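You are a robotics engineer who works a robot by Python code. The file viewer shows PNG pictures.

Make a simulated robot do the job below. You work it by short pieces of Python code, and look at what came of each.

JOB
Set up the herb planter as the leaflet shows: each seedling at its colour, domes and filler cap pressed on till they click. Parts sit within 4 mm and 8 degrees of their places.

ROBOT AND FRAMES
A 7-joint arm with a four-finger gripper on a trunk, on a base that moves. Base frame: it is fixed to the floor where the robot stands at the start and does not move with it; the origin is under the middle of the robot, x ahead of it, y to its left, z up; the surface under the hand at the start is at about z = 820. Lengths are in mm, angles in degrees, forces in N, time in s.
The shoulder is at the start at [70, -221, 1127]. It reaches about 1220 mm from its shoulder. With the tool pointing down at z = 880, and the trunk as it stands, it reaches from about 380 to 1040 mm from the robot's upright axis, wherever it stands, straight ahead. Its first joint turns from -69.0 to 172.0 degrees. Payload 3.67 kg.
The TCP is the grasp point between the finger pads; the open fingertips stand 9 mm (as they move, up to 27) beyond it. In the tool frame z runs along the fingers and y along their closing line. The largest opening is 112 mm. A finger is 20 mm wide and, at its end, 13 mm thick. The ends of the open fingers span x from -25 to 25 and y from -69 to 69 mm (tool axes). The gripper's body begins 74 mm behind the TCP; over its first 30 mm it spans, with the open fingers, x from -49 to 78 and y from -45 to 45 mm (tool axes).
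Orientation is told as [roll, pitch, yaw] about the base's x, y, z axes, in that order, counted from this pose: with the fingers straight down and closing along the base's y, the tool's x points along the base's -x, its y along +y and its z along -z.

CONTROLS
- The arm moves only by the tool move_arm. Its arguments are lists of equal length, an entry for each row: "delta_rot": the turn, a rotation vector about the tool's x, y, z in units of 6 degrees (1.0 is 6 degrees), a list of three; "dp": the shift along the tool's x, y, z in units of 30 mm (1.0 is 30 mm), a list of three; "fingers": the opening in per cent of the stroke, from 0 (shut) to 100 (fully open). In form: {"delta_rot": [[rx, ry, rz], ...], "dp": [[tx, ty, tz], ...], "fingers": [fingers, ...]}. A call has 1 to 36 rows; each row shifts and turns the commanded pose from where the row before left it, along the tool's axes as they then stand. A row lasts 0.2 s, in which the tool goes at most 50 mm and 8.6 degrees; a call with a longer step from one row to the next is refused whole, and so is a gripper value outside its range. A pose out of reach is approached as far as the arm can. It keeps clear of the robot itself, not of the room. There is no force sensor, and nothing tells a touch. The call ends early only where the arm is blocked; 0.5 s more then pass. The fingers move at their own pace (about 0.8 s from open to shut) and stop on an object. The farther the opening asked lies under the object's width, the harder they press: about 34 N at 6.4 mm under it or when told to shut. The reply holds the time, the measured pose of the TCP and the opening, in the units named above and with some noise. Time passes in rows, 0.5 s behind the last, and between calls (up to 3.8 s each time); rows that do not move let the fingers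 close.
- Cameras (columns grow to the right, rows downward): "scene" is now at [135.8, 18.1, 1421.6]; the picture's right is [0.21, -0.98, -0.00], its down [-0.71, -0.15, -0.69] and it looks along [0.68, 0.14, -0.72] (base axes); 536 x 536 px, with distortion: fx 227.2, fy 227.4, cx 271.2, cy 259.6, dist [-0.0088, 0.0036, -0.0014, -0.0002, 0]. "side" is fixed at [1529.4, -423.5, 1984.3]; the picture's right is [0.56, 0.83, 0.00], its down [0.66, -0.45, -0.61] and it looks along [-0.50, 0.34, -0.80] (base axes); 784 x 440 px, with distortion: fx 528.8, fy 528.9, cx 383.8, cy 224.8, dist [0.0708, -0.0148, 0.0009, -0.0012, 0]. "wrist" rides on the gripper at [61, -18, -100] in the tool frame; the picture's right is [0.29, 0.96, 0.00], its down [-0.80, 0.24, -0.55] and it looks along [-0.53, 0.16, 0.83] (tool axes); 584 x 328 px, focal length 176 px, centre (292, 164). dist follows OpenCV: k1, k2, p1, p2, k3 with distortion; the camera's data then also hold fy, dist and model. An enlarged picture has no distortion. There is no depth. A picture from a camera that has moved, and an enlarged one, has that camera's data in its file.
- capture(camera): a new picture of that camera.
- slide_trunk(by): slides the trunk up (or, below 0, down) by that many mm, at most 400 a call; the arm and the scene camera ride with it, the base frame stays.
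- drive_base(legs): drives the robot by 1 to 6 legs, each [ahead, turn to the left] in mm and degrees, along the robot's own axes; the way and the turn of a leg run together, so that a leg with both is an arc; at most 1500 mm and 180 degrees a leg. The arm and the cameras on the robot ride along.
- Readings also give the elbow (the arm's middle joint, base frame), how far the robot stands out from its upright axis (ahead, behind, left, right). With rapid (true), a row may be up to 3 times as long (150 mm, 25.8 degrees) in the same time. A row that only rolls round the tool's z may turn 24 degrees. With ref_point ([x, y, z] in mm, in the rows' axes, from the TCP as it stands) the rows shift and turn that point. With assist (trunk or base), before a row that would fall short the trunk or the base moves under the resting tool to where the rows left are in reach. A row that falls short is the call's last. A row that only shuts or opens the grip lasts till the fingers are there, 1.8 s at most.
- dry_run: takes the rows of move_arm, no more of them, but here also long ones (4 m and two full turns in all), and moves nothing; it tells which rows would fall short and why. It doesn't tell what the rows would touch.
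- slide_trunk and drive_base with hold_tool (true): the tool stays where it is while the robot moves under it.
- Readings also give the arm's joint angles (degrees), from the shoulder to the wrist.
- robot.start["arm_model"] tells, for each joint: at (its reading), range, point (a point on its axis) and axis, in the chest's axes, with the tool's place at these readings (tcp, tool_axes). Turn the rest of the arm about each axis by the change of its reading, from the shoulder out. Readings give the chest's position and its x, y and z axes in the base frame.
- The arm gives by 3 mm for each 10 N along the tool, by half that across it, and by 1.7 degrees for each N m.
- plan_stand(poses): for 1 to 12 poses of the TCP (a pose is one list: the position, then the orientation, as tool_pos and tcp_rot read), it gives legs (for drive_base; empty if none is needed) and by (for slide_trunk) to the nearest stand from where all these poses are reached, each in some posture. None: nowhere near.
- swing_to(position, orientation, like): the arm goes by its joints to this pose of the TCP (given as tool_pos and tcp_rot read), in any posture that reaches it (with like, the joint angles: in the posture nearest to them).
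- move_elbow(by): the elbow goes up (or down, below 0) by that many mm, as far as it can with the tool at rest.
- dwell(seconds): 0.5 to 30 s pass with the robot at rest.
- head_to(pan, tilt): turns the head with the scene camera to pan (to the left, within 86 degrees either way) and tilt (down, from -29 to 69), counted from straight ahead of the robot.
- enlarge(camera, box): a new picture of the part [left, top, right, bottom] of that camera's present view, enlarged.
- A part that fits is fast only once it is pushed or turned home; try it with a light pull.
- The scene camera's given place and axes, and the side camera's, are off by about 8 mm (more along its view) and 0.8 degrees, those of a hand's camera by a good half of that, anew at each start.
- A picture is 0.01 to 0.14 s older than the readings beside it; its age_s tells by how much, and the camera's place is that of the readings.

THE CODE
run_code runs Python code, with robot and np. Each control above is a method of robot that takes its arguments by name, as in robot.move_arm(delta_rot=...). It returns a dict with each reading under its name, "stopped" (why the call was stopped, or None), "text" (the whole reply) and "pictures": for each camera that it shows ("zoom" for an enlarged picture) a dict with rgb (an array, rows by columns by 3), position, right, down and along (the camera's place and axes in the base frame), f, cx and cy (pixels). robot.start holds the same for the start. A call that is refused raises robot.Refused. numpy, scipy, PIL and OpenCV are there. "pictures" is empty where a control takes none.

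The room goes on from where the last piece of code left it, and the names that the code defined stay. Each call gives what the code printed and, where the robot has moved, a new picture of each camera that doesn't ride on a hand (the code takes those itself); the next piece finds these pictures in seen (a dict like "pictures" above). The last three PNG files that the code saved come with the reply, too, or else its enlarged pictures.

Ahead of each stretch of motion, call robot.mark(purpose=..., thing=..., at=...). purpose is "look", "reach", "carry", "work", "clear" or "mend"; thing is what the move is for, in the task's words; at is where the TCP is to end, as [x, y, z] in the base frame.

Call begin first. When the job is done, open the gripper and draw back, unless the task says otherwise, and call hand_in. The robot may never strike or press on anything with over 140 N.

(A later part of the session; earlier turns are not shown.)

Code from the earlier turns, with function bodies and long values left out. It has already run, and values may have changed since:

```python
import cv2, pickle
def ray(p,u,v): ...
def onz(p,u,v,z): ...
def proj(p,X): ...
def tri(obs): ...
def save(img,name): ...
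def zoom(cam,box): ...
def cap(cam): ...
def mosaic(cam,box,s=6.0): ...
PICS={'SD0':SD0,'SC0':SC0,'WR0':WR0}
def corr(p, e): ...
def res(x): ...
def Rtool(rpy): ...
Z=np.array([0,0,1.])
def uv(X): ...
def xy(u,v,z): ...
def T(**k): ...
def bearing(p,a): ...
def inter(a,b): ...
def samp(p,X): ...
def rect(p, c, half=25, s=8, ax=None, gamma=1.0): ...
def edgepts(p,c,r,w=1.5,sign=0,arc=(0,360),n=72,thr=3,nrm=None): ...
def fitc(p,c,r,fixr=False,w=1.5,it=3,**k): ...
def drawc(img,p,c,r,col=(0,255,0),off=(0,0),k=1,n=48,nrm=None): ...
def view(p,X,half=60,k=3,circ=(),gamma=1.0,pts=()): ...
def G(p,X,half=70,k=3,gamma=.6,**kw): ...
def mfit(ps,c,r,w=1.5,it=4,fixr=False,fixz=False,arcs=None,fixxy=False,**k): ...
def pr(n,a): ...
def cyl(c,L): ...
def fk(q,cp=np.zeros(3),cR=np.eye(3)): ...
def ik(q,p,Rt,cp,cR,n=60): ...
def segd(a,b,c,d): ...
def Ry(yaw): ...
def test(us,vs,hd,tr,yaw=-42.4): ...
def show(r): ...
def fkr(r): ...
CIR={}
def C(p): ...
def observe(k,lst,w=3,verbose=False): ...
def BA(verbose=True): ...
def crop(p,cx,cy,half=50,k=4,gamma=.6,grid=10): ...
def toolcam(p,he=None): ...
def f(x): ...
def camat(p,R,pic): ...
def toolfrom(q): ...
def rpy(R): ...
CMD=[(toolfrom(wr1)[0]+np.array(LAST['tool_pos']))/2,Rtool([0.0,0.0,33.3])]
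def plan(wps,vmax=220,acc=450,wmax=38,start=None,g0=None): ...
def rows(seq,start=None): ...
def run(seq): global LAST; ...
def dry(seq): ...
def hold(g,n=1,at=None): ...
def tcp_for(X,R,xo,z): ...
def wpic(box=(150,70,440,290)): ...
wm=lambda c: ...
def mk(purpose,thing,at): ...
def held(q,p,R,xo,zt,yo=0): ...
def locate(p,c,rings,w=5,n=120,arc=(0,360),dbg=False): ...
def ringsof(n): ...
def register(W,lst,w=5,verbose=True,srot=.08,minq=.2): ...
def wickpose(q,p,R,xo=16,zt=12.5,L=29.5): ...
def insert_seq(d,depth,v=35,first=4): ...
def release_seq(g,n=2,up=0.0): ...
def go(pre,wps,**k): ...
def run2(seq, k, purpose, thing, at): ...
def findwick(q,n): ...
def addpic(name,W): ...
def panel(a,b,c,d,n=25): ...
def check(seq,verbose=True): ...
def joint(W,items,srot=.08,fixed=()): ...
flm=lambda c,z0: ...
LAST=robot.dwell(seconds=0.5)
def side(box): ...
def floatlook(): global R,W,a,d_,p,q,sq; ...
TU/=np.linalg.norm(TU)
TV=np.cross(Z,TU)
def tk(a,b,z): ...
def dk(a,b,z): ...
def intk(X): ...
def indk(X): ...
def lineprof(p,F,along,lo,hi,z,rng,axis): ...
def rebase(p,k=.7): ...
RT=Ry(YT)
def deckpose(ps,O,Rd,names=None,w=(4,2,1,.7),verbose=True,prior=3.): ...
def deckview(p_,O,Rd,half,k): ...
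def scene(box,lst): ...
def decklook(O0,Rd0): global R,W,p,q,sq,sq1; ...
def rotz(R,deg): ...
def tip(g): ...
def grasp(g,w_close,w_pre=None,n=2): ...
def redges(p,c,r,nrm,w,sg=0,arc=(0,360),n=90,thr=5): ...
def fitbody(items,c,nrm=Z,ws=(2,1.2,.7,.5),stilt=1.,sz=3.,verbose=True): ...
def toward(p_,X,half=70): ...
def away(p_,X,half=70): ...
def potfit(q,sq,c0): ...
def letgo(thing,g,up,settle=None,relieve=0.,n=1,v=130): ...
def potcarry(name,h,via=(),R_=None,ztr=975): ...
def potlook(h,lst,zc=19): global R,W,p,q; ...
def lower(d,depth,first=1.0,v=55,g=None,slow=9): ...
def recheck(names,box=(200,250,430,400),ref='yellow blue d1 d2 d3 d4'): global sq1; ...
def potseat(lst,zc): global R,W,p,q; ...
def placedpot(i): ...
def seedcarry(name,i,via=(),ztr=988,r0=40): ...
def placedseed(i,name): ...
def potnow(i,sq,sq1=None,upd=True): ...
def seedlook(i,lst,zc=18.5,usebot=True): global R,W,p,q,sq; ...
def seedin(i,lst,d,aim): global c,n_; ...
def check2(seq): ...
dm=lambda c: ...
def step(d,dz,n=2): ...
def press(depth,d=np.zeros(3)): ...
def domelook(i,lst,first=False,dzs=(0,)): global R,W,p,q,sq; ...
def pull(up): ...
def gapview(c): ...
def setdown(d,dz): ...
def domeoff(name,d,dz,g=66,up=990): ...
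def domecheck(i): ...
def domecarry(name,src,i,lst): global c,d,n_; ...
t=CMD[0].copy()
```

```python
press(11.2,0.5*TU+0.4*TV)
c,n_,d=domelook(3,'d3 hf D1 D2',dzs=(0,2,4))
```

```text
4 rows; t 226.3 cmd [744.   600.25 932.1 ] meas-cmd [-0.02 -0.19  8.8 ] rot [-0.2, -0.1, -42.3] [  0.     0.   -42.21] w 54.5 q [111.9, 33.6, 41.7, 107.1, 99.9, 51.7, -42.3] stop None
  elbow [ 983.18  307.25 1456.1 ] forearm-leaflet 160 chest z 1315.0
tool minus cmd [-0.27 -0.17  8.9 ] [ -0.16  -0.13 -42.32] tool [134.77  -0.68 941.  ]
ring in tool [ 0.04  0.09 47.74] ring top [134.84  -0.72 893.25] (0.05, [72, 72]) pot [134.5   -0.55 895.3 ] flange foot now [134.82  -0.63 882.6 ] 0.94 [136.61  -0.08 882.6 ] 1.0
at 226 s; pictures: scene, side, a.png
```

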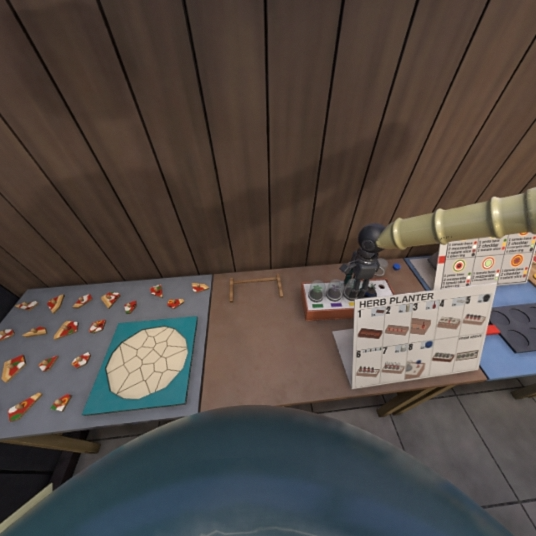

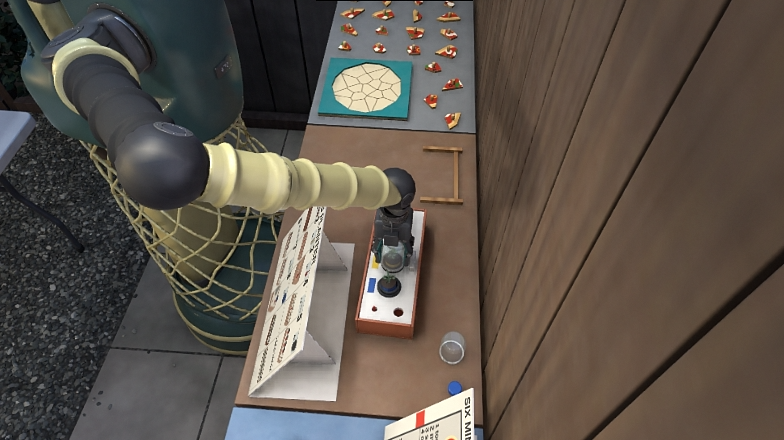

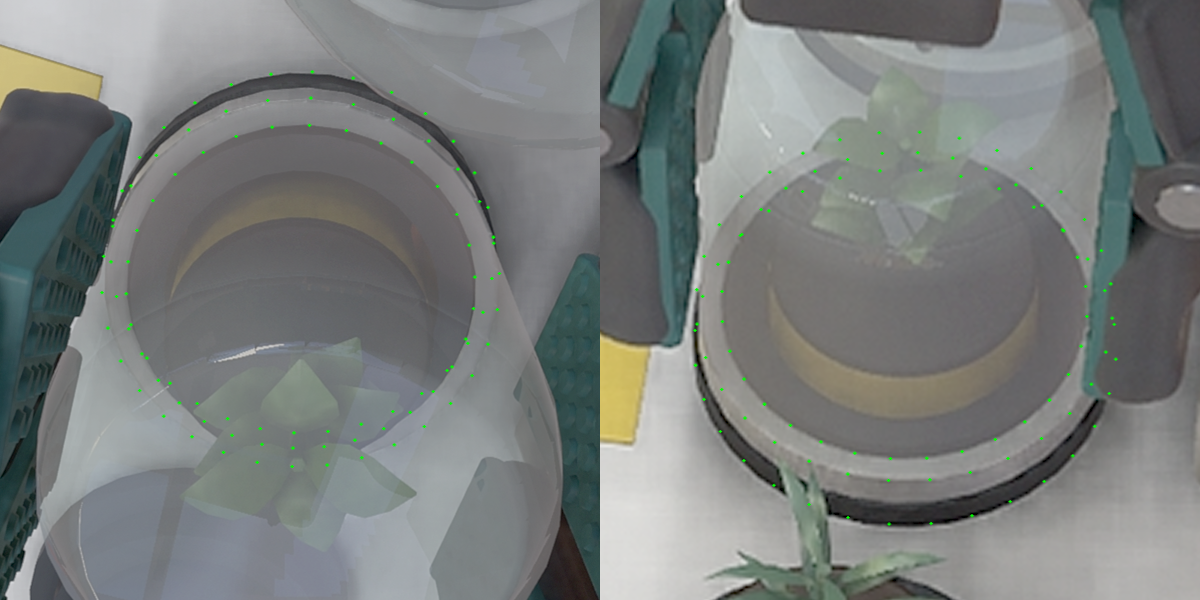

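```python
pull(8.9+4.6)
c,n_,d=domelook(3,'d3 hf D1 D2',dzs=(0,-2))
gapview(c)
```

```text
3 rows; t 227.3 cmd [744.   600.25 945.6 ] meas-cmd [-0.54 -0.35  1.3 ] rot [0.1, 0.0, -42.3] [  0.     0.   -42.21] w 54.5 q [112.5, 34.0, 41.7, 107.6, 99.9, 51.8, -42.3] stop None
  elbow [ 987.13  301.3  1461.3 ] forearm-leaflet 162 chest z 1314.0
tool minus cmd [ 1.17  0.01 -0.5 ] [  0.1   0.1 -42.3] tool [136.2   -0.43 945.1 ]
ring in tool [-0.03  0.05 47.79] ring top [136.14  -0.3  897.31] (0.05, [72, 72]) pot [134.5   -0.55 895.3 ] flange foot now [133.79  -0.5  882.6 ] 0.95 [136.81   0.14 882.6 ] 0.99
at 227 s; pictures: scene, side, a.png
```

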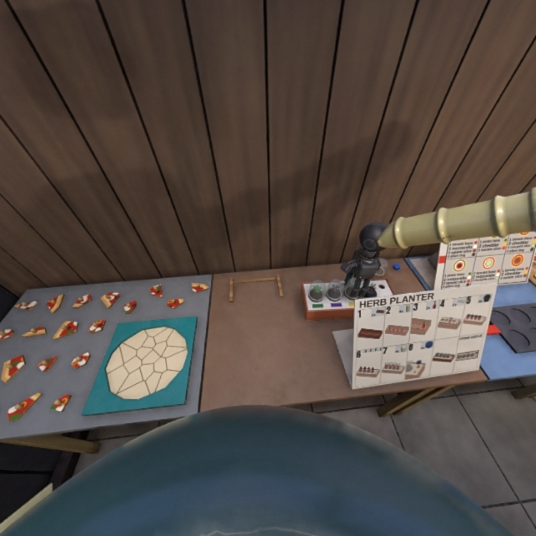

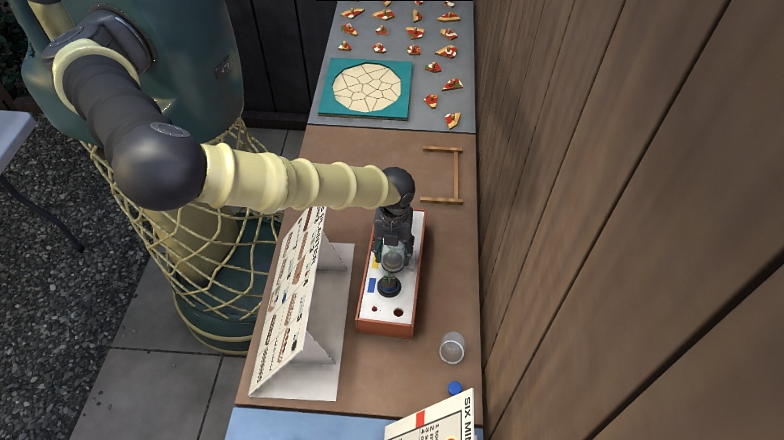

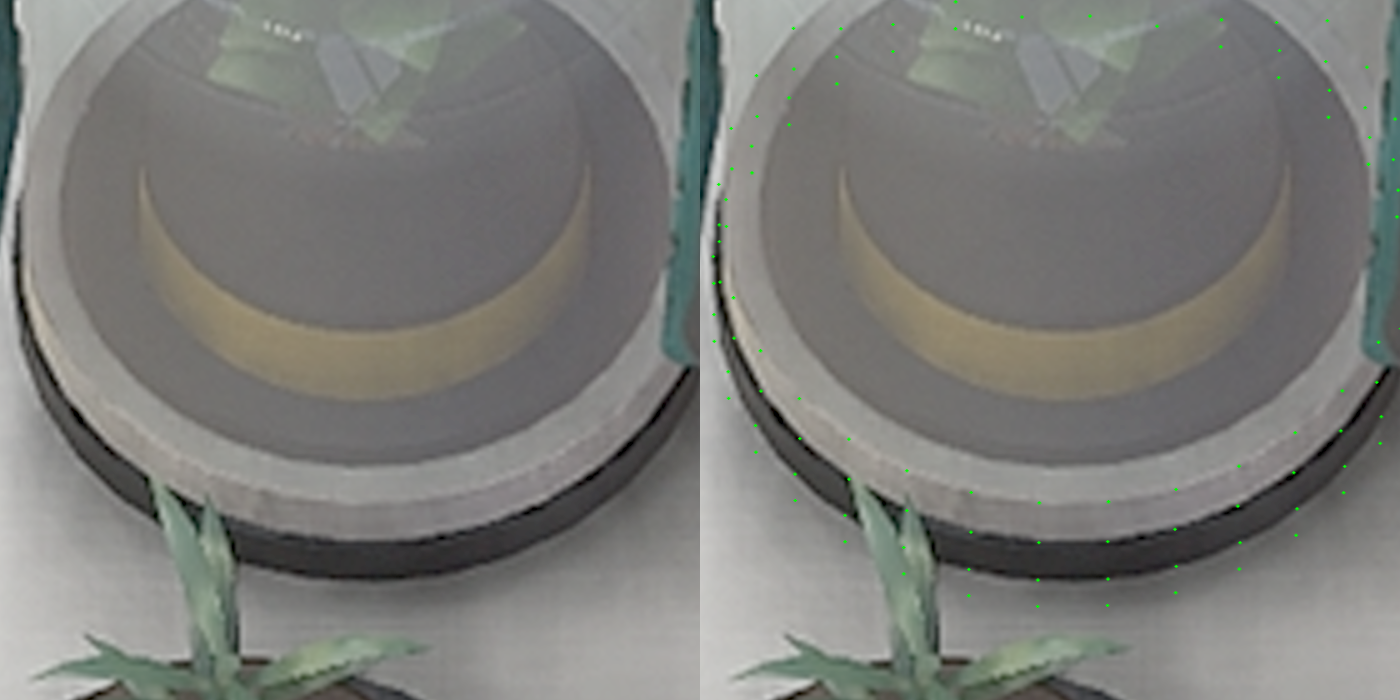

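```python
domeoff('third dome',0.6*TV-0.5*TU,5.0)
sq=side([330,190,500,400]);sq1=scene([230,250,410,395],'D1 D2 d3 hf')
D3=domecheck(3);domecheck(2);domecheck(1)
CIR['D3']=[D3,24.9,'dset',{}]
potnow(4,sq)
for n in ('d3',):
    a=locate(sq,CIR[n][0],ringsof(n),w=4);print(n,uv(a[0])-uv(CIR[n][0]),a[1],uv(CIR[n][0]))
pg=np.r_[CIR['d3'][0][:2],912]
seq=plan([dict(p=CMD[0]+6*Z+45*TV+25*TU,r=25,g=67),dict(p=pg+50*Z,r=35),dict(p=pg,v=110)])
print(check(seq),check(seq+hold(66,1,(np.r_[pg[:2],873],RT))))
print([intk(s[0]).round(0).tolist() for s in seq])
dry(seq)
save(np.hstack([view(sq,tk(170,0,890),260,2,gamma=.7)]),'a.png')
```

```text
8 rows; t 229.5 cmd [743.53 600.88 990.  ] meas-cmd [-1.77 -2.36 -1.5 ] rot [0.0, 0.0, -42.2] [  0.     0.   -42.21] w 66.1 q [115.8, 35.2, 42.9, 109.0, 102.5, 54.6, -43.5] stop None
  elbow [ 991.44  285.73 1481.7 ] forearm-leaflet 190 chest z 1314.1
e-e0 [-0.03  0.28 -0.11 -0.01  0.02  0.01] res [('D1', 0.75, [0.04, -0.01]), ('D2', 0.75, [-0.04, 0.04]), ('d3', 0.41, [-0.23, -0.06]), ('hf', 0.6, [0.15, 0.06])]
dome 3 [134.88  -0.28 893.33] (0.05, [72, 72]) foot [134.91  -0.26 882.6 ] 0.91
dome 2 [ 67.76   0.9  893.31] (0.05, [72, 72]) foot [ 67.98   0.93 882.6 ] 0.62
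dome 1 [  0.1    1.8  892.55] (0.05, [7, 72]) foot [  3.52   2.48 882.6 ] 0.23
pot 4 [202.99  -1.15 887.3 ] 0.82 [202.99  -1.14 895.3 ] 0.82 [202.92  -1.16 882.6 ] 1.0
d3 [ 0.07 -0.02  0.  ] 0.9958333333333333 [936.53 750.88 823.92]
clear: forearm 128 hand 102 wall 28 q [100.  33.  48.  71. 113.  59. -76.] err 0.0
clear: forearm 117 hand 102 wall 28 q [ 97.  32.  48.  69. 113.  57. -77.] err 0.0
(np.float64(127.68841413389876), np.float64(101.59208828483375), np.float64(28.112747542515876)) (np.float64(117.02905200081749), np.float64(101.59208828483375), np.float64(28.112747542515876))
[[139.0, 8.0, 991.0], [151.0, 30.0, 994.0], [179.0, 59.0, 992.0], [213.0, 84.0, 985.0], [247.0, 108.0, 977.0], [282.0, 133.0, 970.0], [308.0, 152.0, 959.0], [318.0, 159.0, 941.0], [319.0, 160.0, 921.0], [319.0, 160.0, 912.0]]
10 every row is in reach
at 229 s; pictures: scene, side, a.png
```

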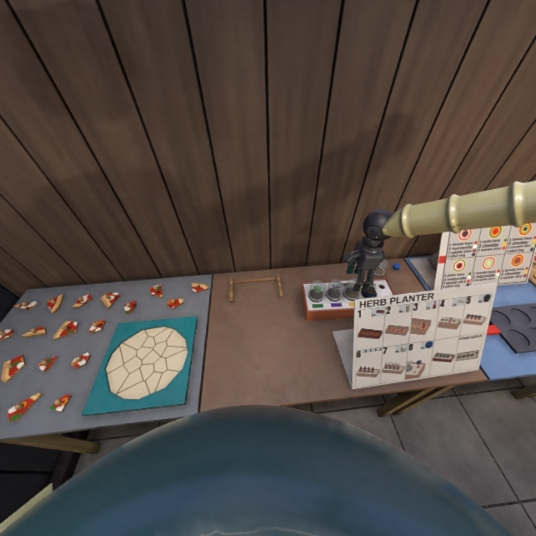

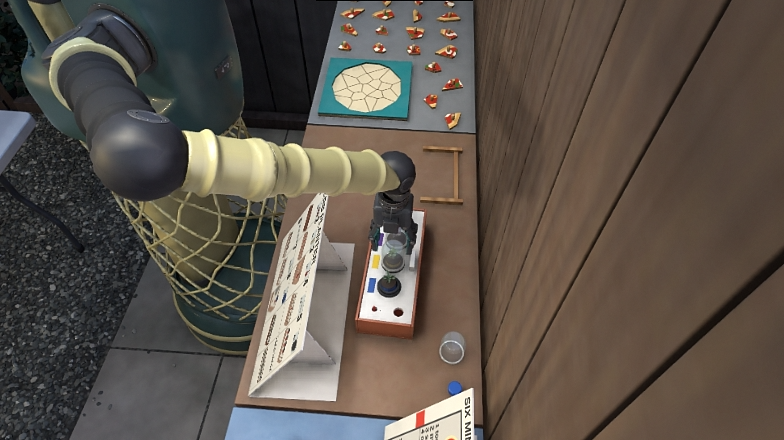

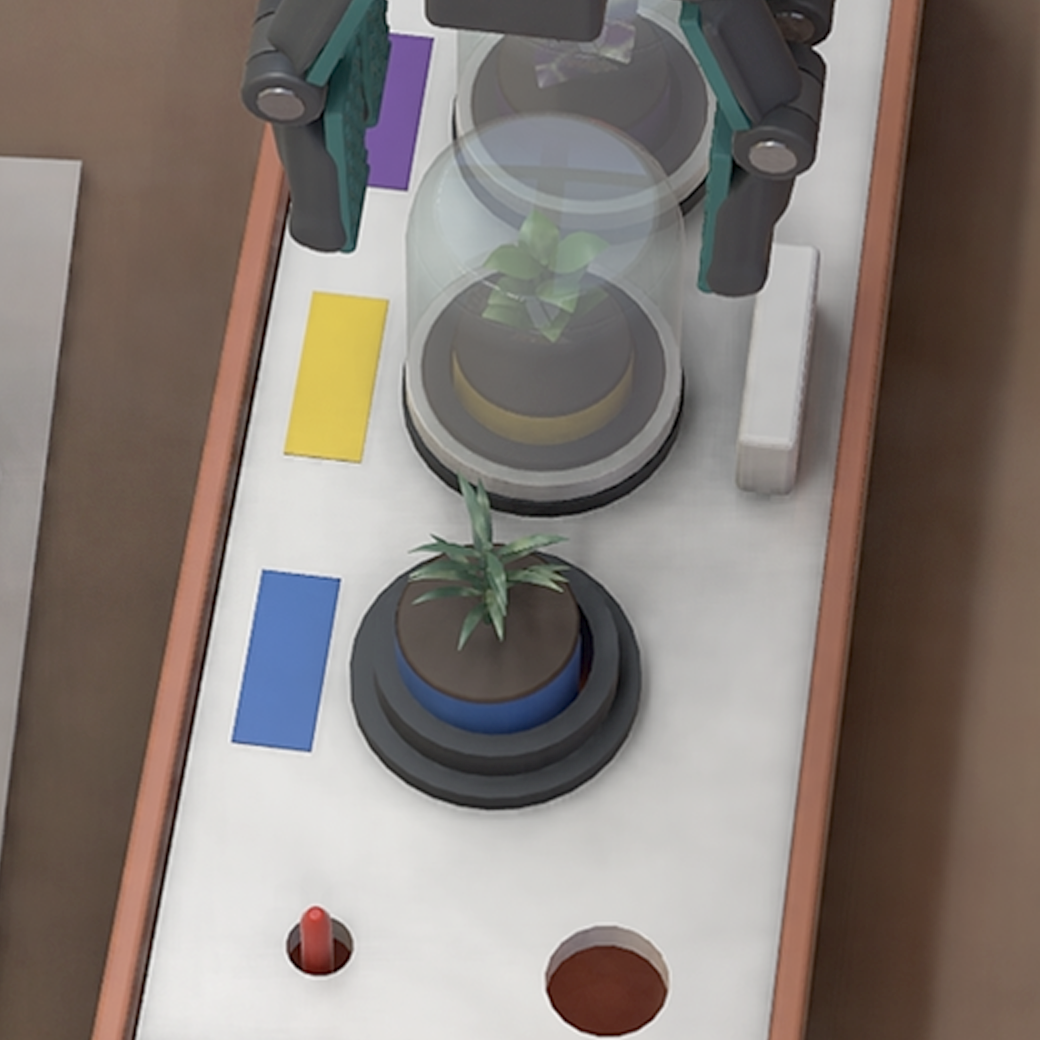

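```python
mk('reach','fourth dome',np.r_[pg[:2],873])
run(seq+hold(67,1,seq[-1]))
W=wpic((60,20,520,320));q,p,R=register(W,'d3 hf hs',w=4)
print('tool minus target',uv(p-pg),rpy(R))
PICS['WD4']=q
save(view(q,CIR['d3'][0],420,1,circ=[(CIR['d3'][0],24.9),(CIR['d3'][0],28.35)],gamma=.7),'a.png')
```

```text
11 rows; t 231.8 cmd [936.53 750.88 912.  ] meas-cmd [-3.51  0.13 -0.1 ] rot [0.0, 0.0, -42.3] [  0.     0.   -42.21] w 66.1 q [99.7, 32.9, 48.2, 71.1, 112.2, 59.2, -75.5] stop None
  elbow [ 983.53  333.08 1365.1 ] forearm-leaflet 185 chest z 1314.2
skip hf 0
skip hs 0
e-e0 [-0.51  0.2   0.05 -0.   -0.01 -0.  ] res [('d3', 0.99, [-0.01, 0.01])]
tool [934.3  750.52 911.06] [ -0.01   0.02 -42.28] minus cmd [-2.23 -0.36 -0.94]
tool minus target [-2.23 -0.36 -0.94] [ -0.01   0.02 -42.28]
at 232 s; pictures: scene, side, a.png
```

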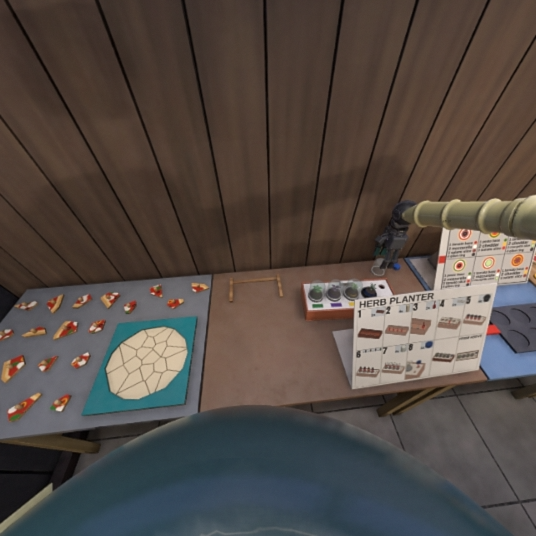

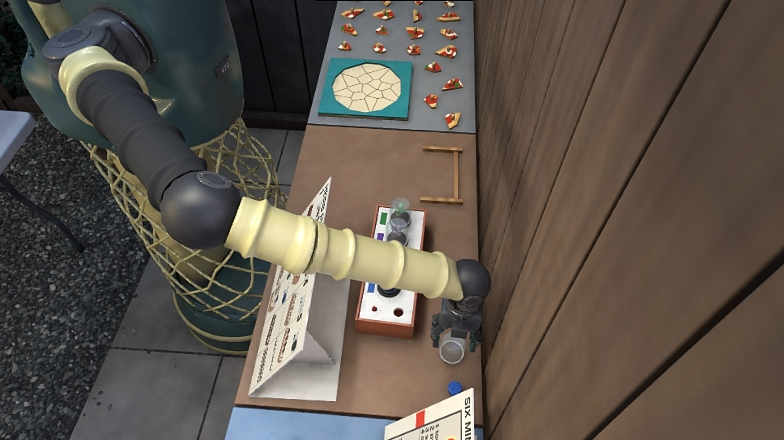

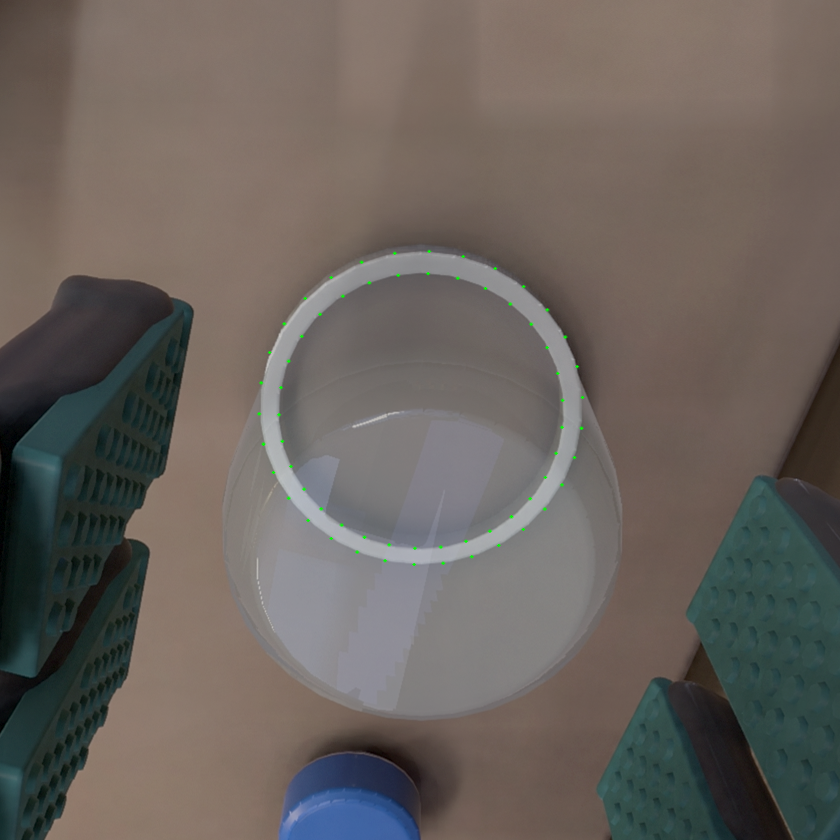

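```python
qc=PICS['WD4'];sqc=side([420,350,500,420]);sc=scene([230,230,420,330],'D1 D2 D3 hf')
PICS['SC_cap']=sqc;PICS['SCN_cap']=sc
X=xy(1025,756.5,838)
save(np.hstack([view(qc,X,130,3,circ=[(X,16)],gamma=.7),view(sqc,X,65,6,circ=[(X,16)],gamma=.7)]),'a.png')
print([k for k in PICS])
```

```text
e-e0 [ 0.19  0.15  0.02 -0.01  0.01  0.01] res [('D1', 0.73, [0.05, -0.03]), ('D2', 0.78, [-0.1, -0.03]), ('D3', 0.72, [-0.02, 0.12]), ('hf', 0.58, [0.12, -0.07])]
['SD0', 'SC0', 'WR0', 'SC1', 'WR1', 'WR2', 'WR4', 'WR5', 'WR6', 'WR7', 'WR8', 'WR9', 'WR10', 'WR11', 'WD4', 'SC_cap', 'SCN_cap']
at 232 s; pictures: a.png
```

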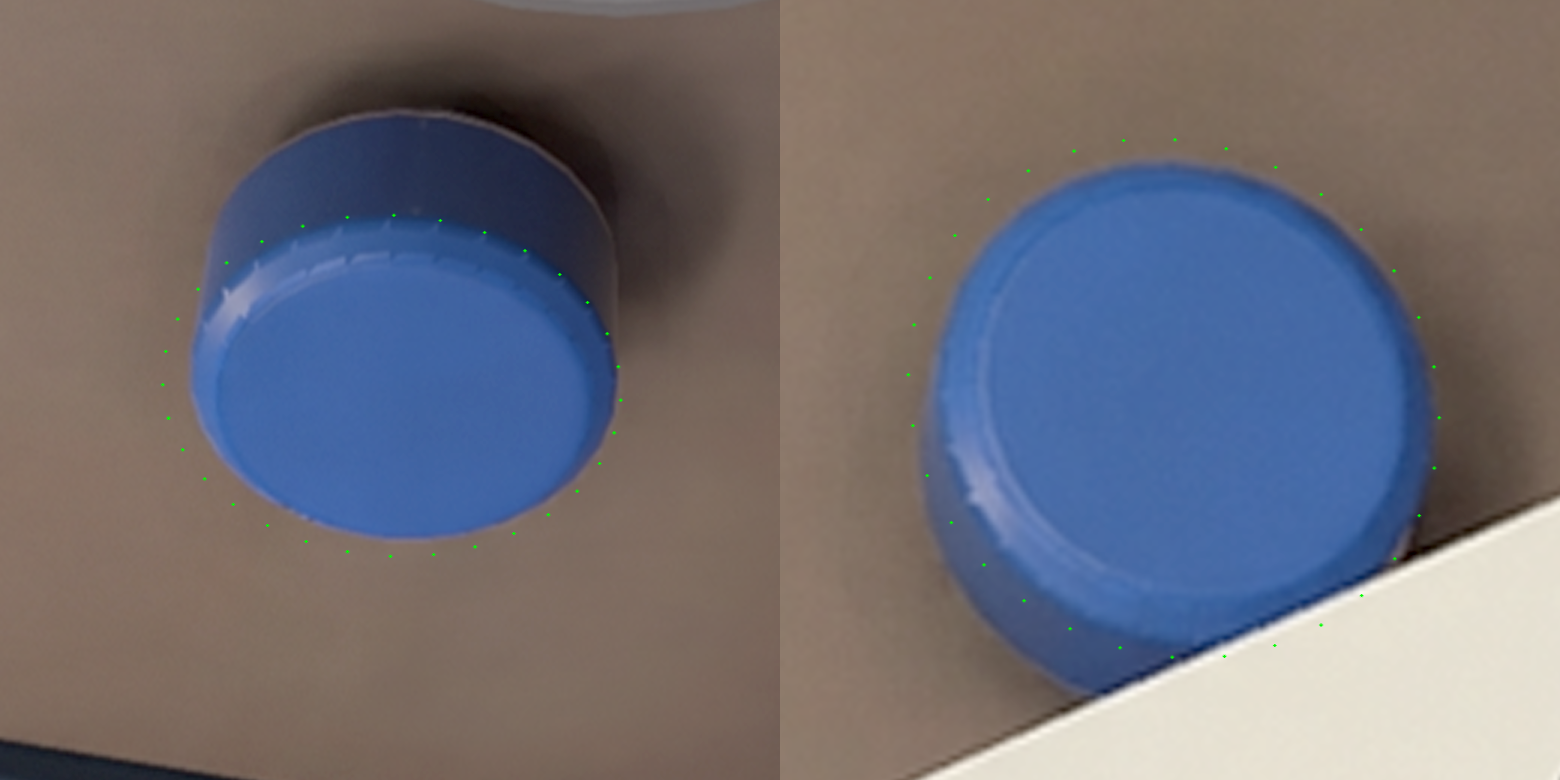

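```python
X=xy(1025.3,757.3,838.5)
a=mfit([qc,sqc],X,12.9,w=1.0,sign=0,thr=2,arcs=[None,(60,280)]);print(uv(a[0]),a[1:])
for z in (837.5,838,838.5,839,839.5):
    b=mfit([qc],np.r_[a[0][:2],z],13,w=.8,sign=0,thr=2,fixz=True);b2=mfit([sqc],np.r_[a[0][:2],z],13,w=.8,sign=0,thr=2,fixz=True,arcs=[(40,280)]);print(z,uv(b[0]),b[1:],uv(b2[0]),b2[1:])
ct=a[0]
for zz in (824,825,826):
    b=mfit([qc],np.r_[ct[:2],zz],15,w=1.2,sign=0,thr=3,fixxy=True,fixr=True,arcs=[toward(qc,ct,65)]);print('bottom',uv(b[0]),b[1:])
cc=[(ct,a[1]),(ct-2*Z,15),(b[0],15),(np.r_[ct[:2],818],11)]
save(np.hstack([view(qc,X,130,3,circ=cc,gamma=.7),view(sqc,X,65,6,circ=cc,gamma=.7)]),'a.png')
ims=[]
for k in ('WR8','WR10','WR11','SCN_cap'):
    try:
        pp_=PICS[k];pp_=C(pp_) if 'e' in pp_ and k!='SCN_cap' else pp_
        f_=pp_['f'] if 'f' in pp_ else 1;dist=np.linalg.norm(X-pp_['position']);h=int(30*f_/dist)+2
        print(k,uv(pp_['position']),h)
        ims.append(cv2.resize(view(pp_,X-10*Z,h,max(1,int(250/h)),circ=cc,gamma=.55),(500,500)))
    except Exception as e: print(k,e)
save(np.hstack(ims),'b.png')
```

```text
[1024.95  757.33  839.29] (12.93, 0.1, [57, 34])
837.5 [1025.66  757.3   837.5 ] (13.12, 0.12, [45]) [1024.23  757.88  837.5 ] (12.64, 0.11, [56])
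838 [1025.21  757.22  838.  ] (13.07, 0.11, [44]) [1024.41  757.83  838.  ] (12.63, 0.1, [56])
838.5 [1025.33  756.96  838.5 ] (13.36, 0.16, [60]) [1024.6   757.78  838.5 ] (12.62, 0.1, [56])
839 [1024.86  756.9   839.  ] (13.33, 0.17, [61]) [1024.8   757.73  839.  ] (12.61, 0.1, [55])
839.5 [1024.71  757.2   839.5 ] (12.98, 0.11, [57]) [1024.99  757.68  839.5 ] (12.61, 0.1, [55])
bottom [1024.95  757.33  824.99] (15.0, 0.05, [72])
bottom [1024.95  757.33  824.99] (15.0, 0.05, [72])
bottom [1024.95  757.33  824.99] (15.0, 0.05, [72])
WR8 [970.37 674.74 977.54] 187
WR10 [ 427.93  549.08 1020.43] 50
WR11 [ 891.95  518.88 1037.33] 95
SCN_cap [ 399.07  129.87 1598.01] 36
at 232 s; pictures: a.png, b.png
```

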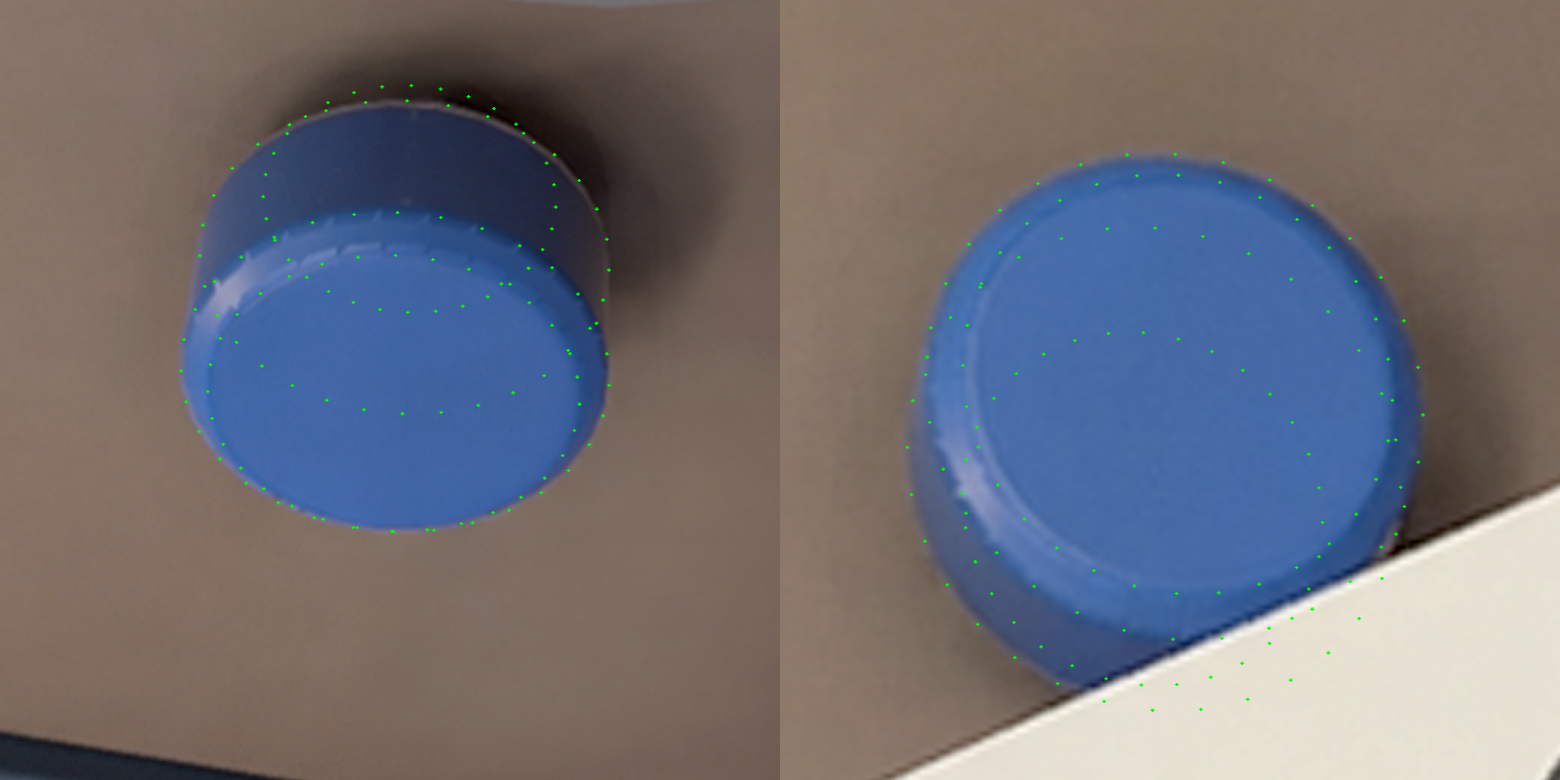

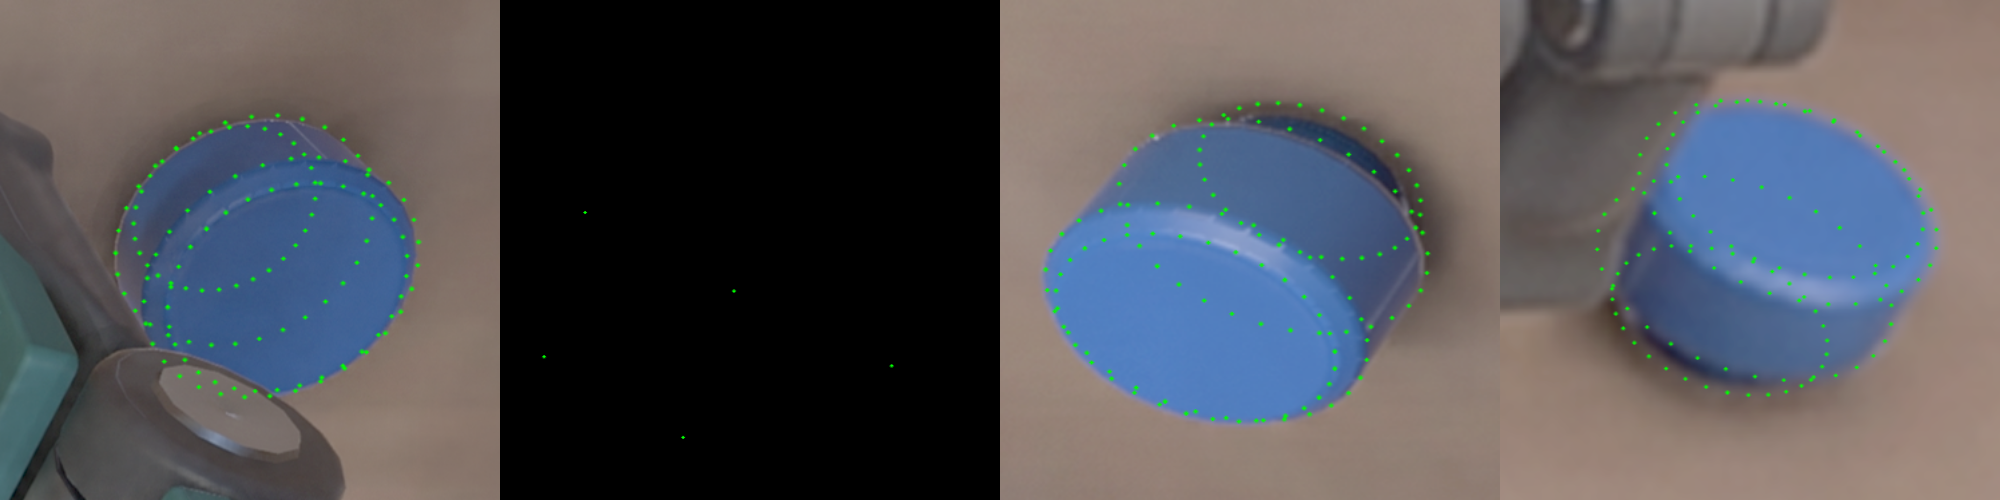

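```python
CAP=xy(1024.95,757.33,839.2)
q,p,R=register(W,'d3',w=4,verbose=False)
rebase(p,.4)
CIR['p4'][0]=tk(202.9,-1.16,895.3)
seq=domecarry('fourth dome','d3',4,'')
print(LAST['width'])
if 53<LAST['width']<56.5:
    run(seq)
    c,n_,d=domelook(4,'hf hs D3 D2',first=True)
```

```text
6 rows; t 233.6 cmd [936.53 750.88 873.  ] meas-cmd [-0.56 -0.17 -1.  ] rot [0.2, 0.2, -42.1] [  0.     0.   -42.21] w 55.1 q [96.5, 32.3, 48.4, 69.0, 111.8, 57.1, -76.3] stop None
  elbow [ 982.53  337.95 1343.8 ] forearm-leaflet 159 chest z 1314.1
clear: forearm 108 hand 92 wall 28 q [113.  40.  42. 106. 100.  55. -50.] err 0.0
[[319.0, 160.0, 828.0], [319.0, 160.0, 853.0], [315.0, 154.0, 888.0], [298.0, 130.0, 912.0], [277.0, 101.0, 935.0], [255.0, 71.0, 956.0], [231.0, 38.0, 967.0], [212.0, 11.0, 968.0], [203.0, -1.0, 962.0], [203.0, -1.0, 944.0], [203.0, -1.0, 928.0], [203.0, -1.0, 918.0], [203.0, -1.0, 908.0], [203.0, -1.0, 901.0], [203.0, -1.0, 901.0]]
55.1
15 rows; t 236.8 cmd [811.74 596.03 955.1 ] meas-cmd [ 0.08 -1.16  0.7 ] rot [0.0, 0.1, -42.2] [  0.     0.   -42.21] w 55.1 q [113.3, 40.0, 41.2, 105.7, 100.8, 54.0, -50.1] stop None
  elbow [1019.83  258.68 1456.2 ] forearm-leaflet 162 chest z 1314.7
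tool minus cmd [ 0.91 -0.03  0.52] [  0.01   0.12 -42.24] tool [203.81  -1.14 955.62]
ring in tool [ 0.12 -0.14 48.08] ring top [203.59  -1.28 907.54] (0.05, [72, 72]) pot [202.9   -1.16 895.3 ] flange foot now [202.89  -1.19 882.6 ] 1.0 [202.7   -1.19 882.6 ] 1.0
at 237 s; pictures: scene, side, a.png
```

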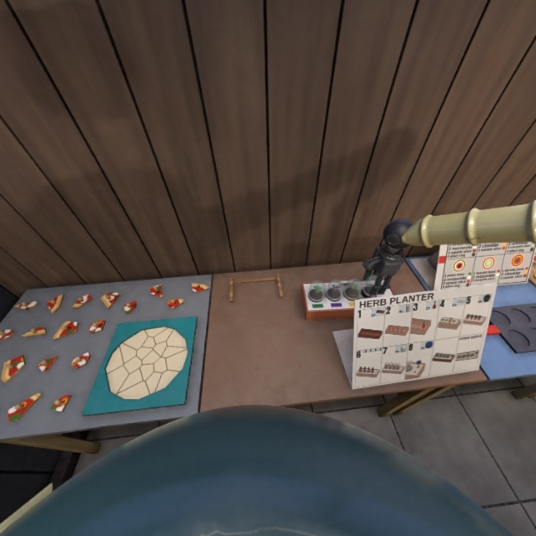

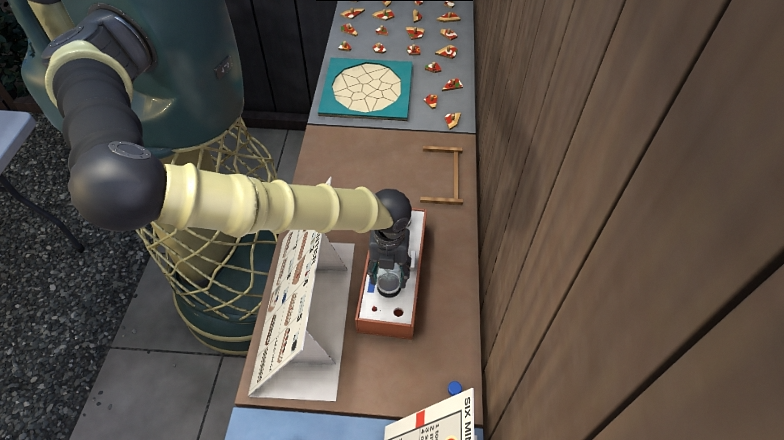

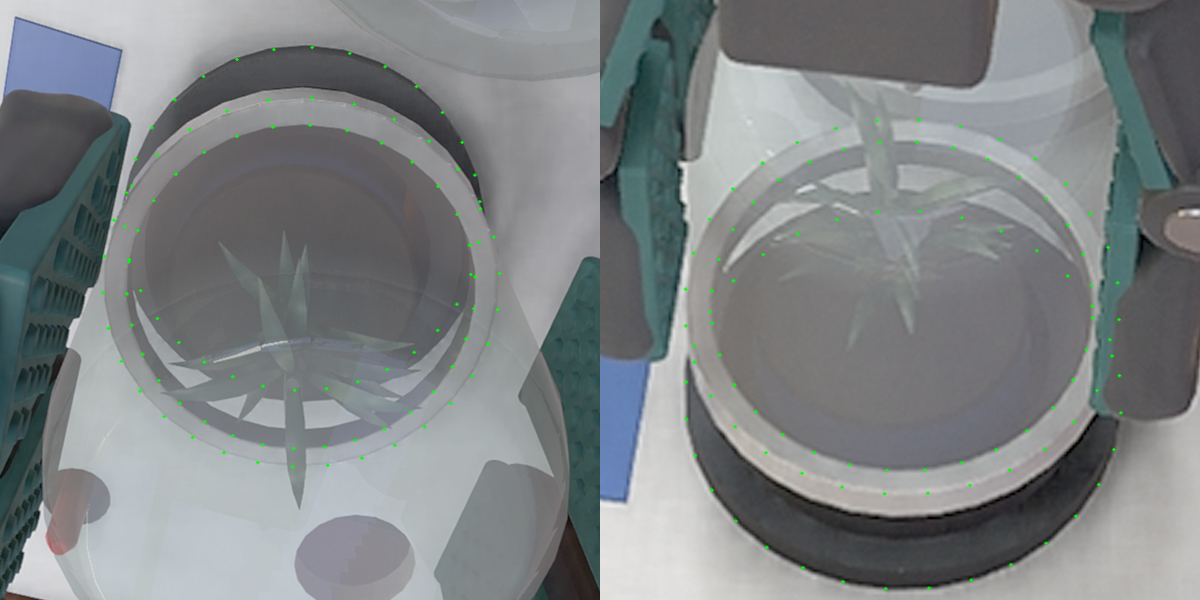

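```python
run(step(-0.7*TU+0.05*TV,8.0,3))
c,n_,d=domelook(4,'hf hs D3 D2',dzs=(0,2,4))
```

```text
3 rows; t 237.8 cmd [811.05 596.12 947.1 ] meas-cmd [ 1.01 -1.05  2.5 ] rot [0.2, 0.3, -42.4] [  0.     0.   -42.21] w 55.1 q [112.8, 40.0, 41.0, 105.7, 100.3, 53.3, -49.8] stop None
  elbow [1020.56  261.73 1451.4 ] forearm-leaflet 156 chest z 1314.7
tool minus cmd [ 2.12 -1.18  1.72] [  0.22   0.22 -42.34] tool [204.38  -2.18 948.82]
ring in tool [ 0.13 -0.17 48.04] ring top [204.06  -2.17 900.78] (0.05, [72, 72]) pot [202.9   -1.16 895.3 ] flange foot now [202.93  -1.32 882.6 ] 1.0 [202.72  -1.31 882.6 ] 1.0
at 238 s; pictures: scene, side, a.png
```

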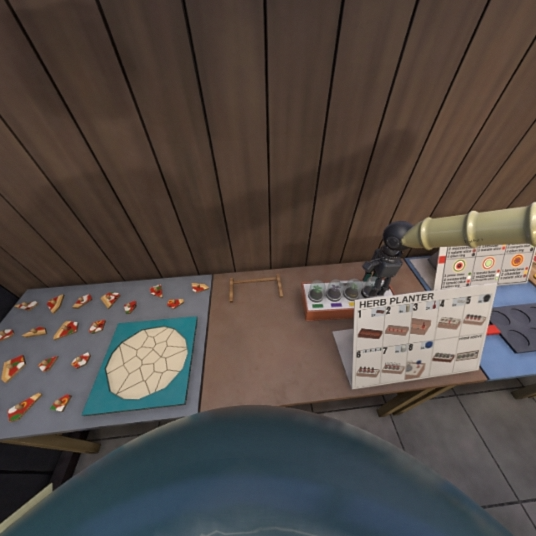

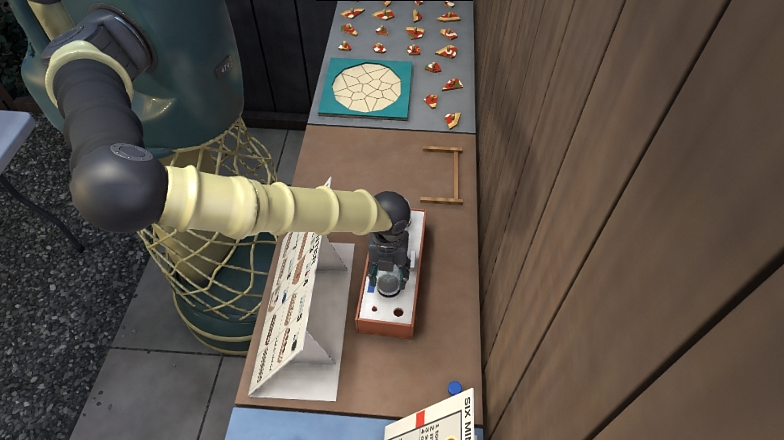

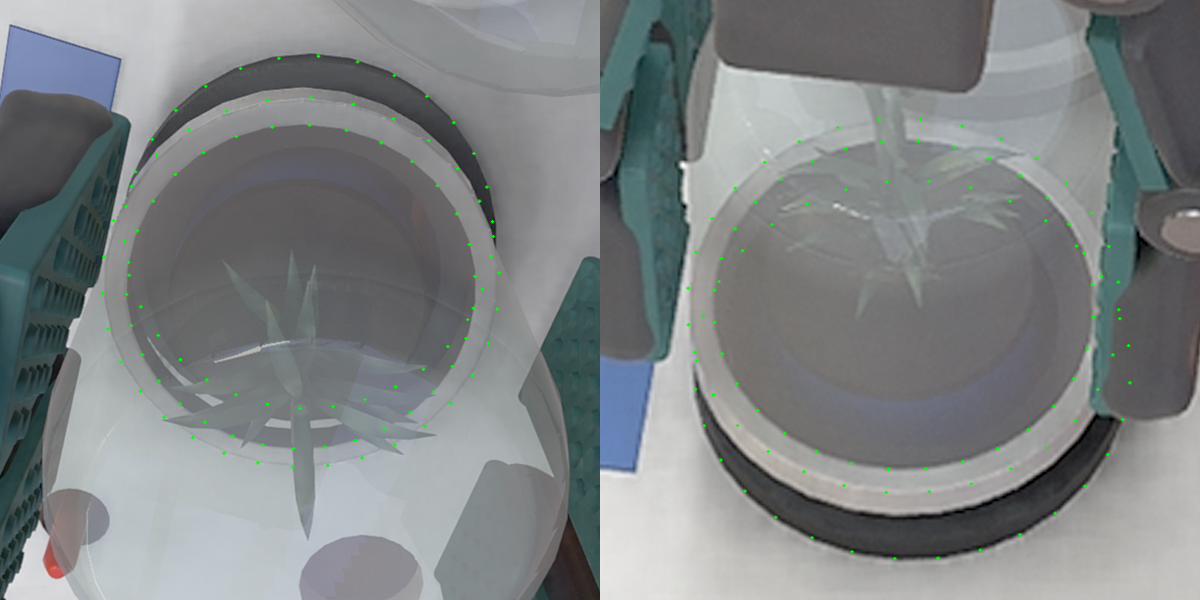

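```python
CIR['p4'][0]=tk(202.85,-1.3,895.3)
t=CMD[0].copy()
run([(t+2.5*Z+.1*TV,RT,45),(t+3.8*Z-0.15*TU+0.3*TV,RT,45)])
c,n_,d=domelook(4,'hf hs D3 D2',dzs=(0,2,-2))
```

```text
2 rows; t 238.6 cmd [810.91 596.43 950.9 ] meas-cmd [-0.02 -0.25  1.1 ] rot [0.0, 0.2, -42.2] [  0.     0.   -42.21] w 55.1 q [113.0, 39.9, 41.1, 105.5, 100.6, 53.7, -50.0] stop None
  elbow [1017.54  262.11 1451.9 ] forearm-leaflet 159 chest z 1314.6
tool minus cmd [ 1.39 -0.18  0.1 ] [  0.02   0.15 -42.29] tool [203.45  -0.92 951.  ]
ring in tool [ 0.15 -0.16 47.98] ring top [203.17  -1.06 903.02] (0.05, [72, 72]) pot [202.85  -1.3  895.3 ] flange foot now [203.07  -1.32 882.6 ] 1.0 [202.91  -1.37 882.6 ] 1.0
at 239 s; pictures: scene, side, a.png
```

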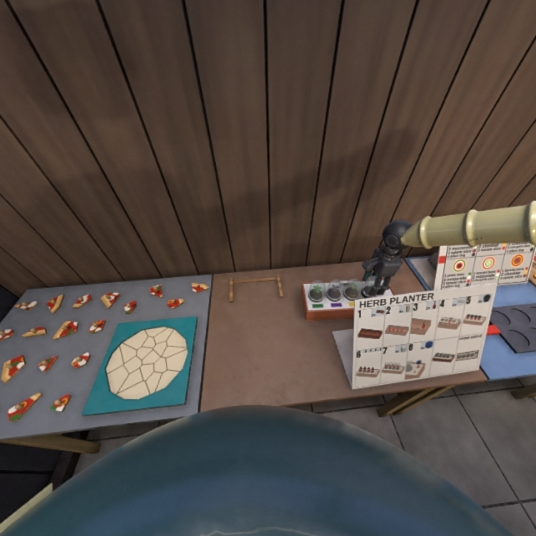

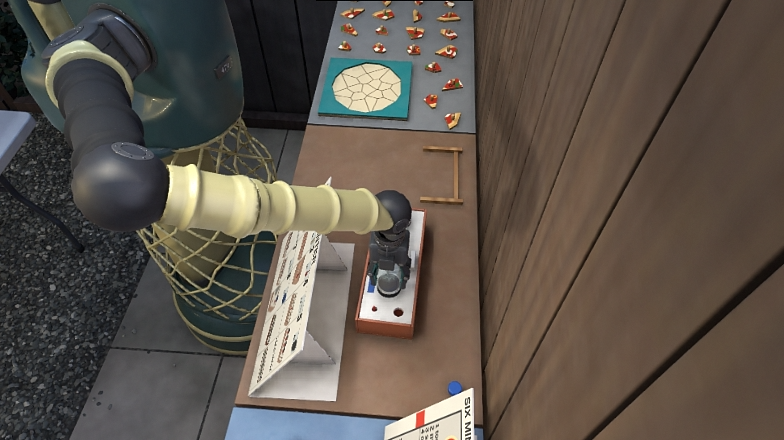

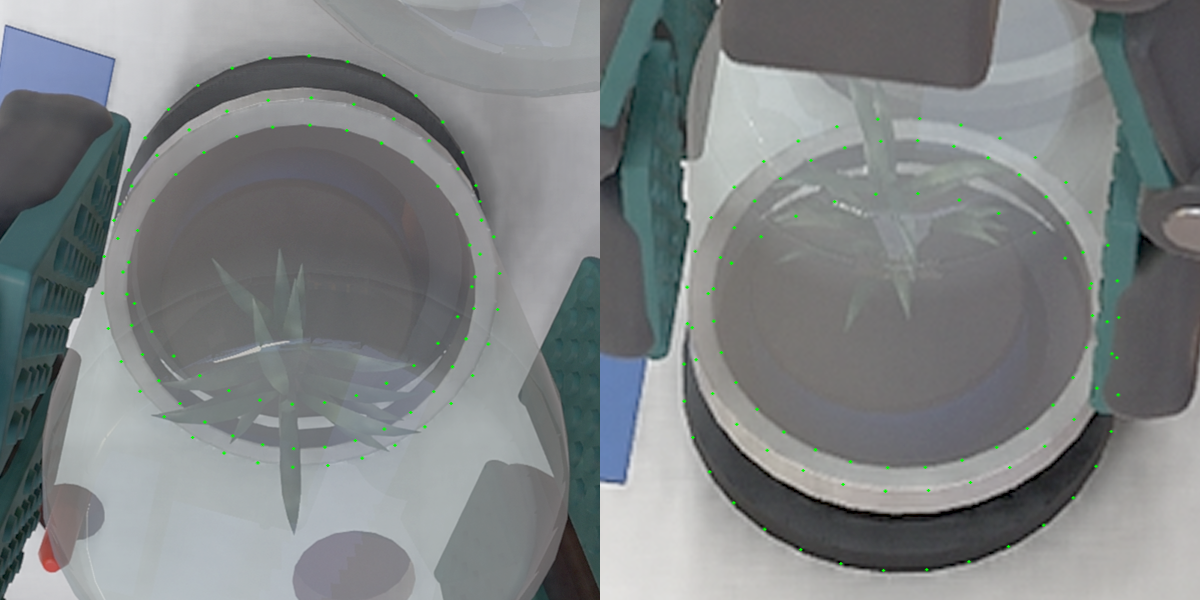

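```python
CIR['p4'][0]=tk(203.0,-1.35,895.3)
mk('work','fourth dome',np.r_[CMD[0][:2],941.2])
run(step(-0.5*TU+0.1*TV,6.0,3))
c,n_,d=domelook(4,'hf hs D3 D2',dzs=(0,2,4))
```

```text
3 rows; t 239.5 cmd [810.42 596.55 944.9 ] meas-cmd [ 0.98 -0.99  0.1 ] rot [0.0, 0.2, -42.2] [  0.     0.   -42.21] w 55.1 q [112.4, 39.7, 41.0, 105.3, 100.3, 53.3, -49.9] stop None
  elbow [1020.15  262.55 1447.7 ] forearm-leaflet 154 chest z 1314.6
tool minus cmd [1.99 0.12 0.64] [  0.02   0.18 -42.26] tool [203.53  -0.49 945.54]
ring in tool [ 0.32 -0.16 47.28] ring top [203.06  -0.62 898.26] (0.05, [72, 72]) pot [203.    -1.35 895.3 ] flange foot now [203.05  -1.25 882.6 ] 1.0 [202.97  -1.26 882.6 ] 1.0
at 240 s; pictures: scene, side, a.png
```

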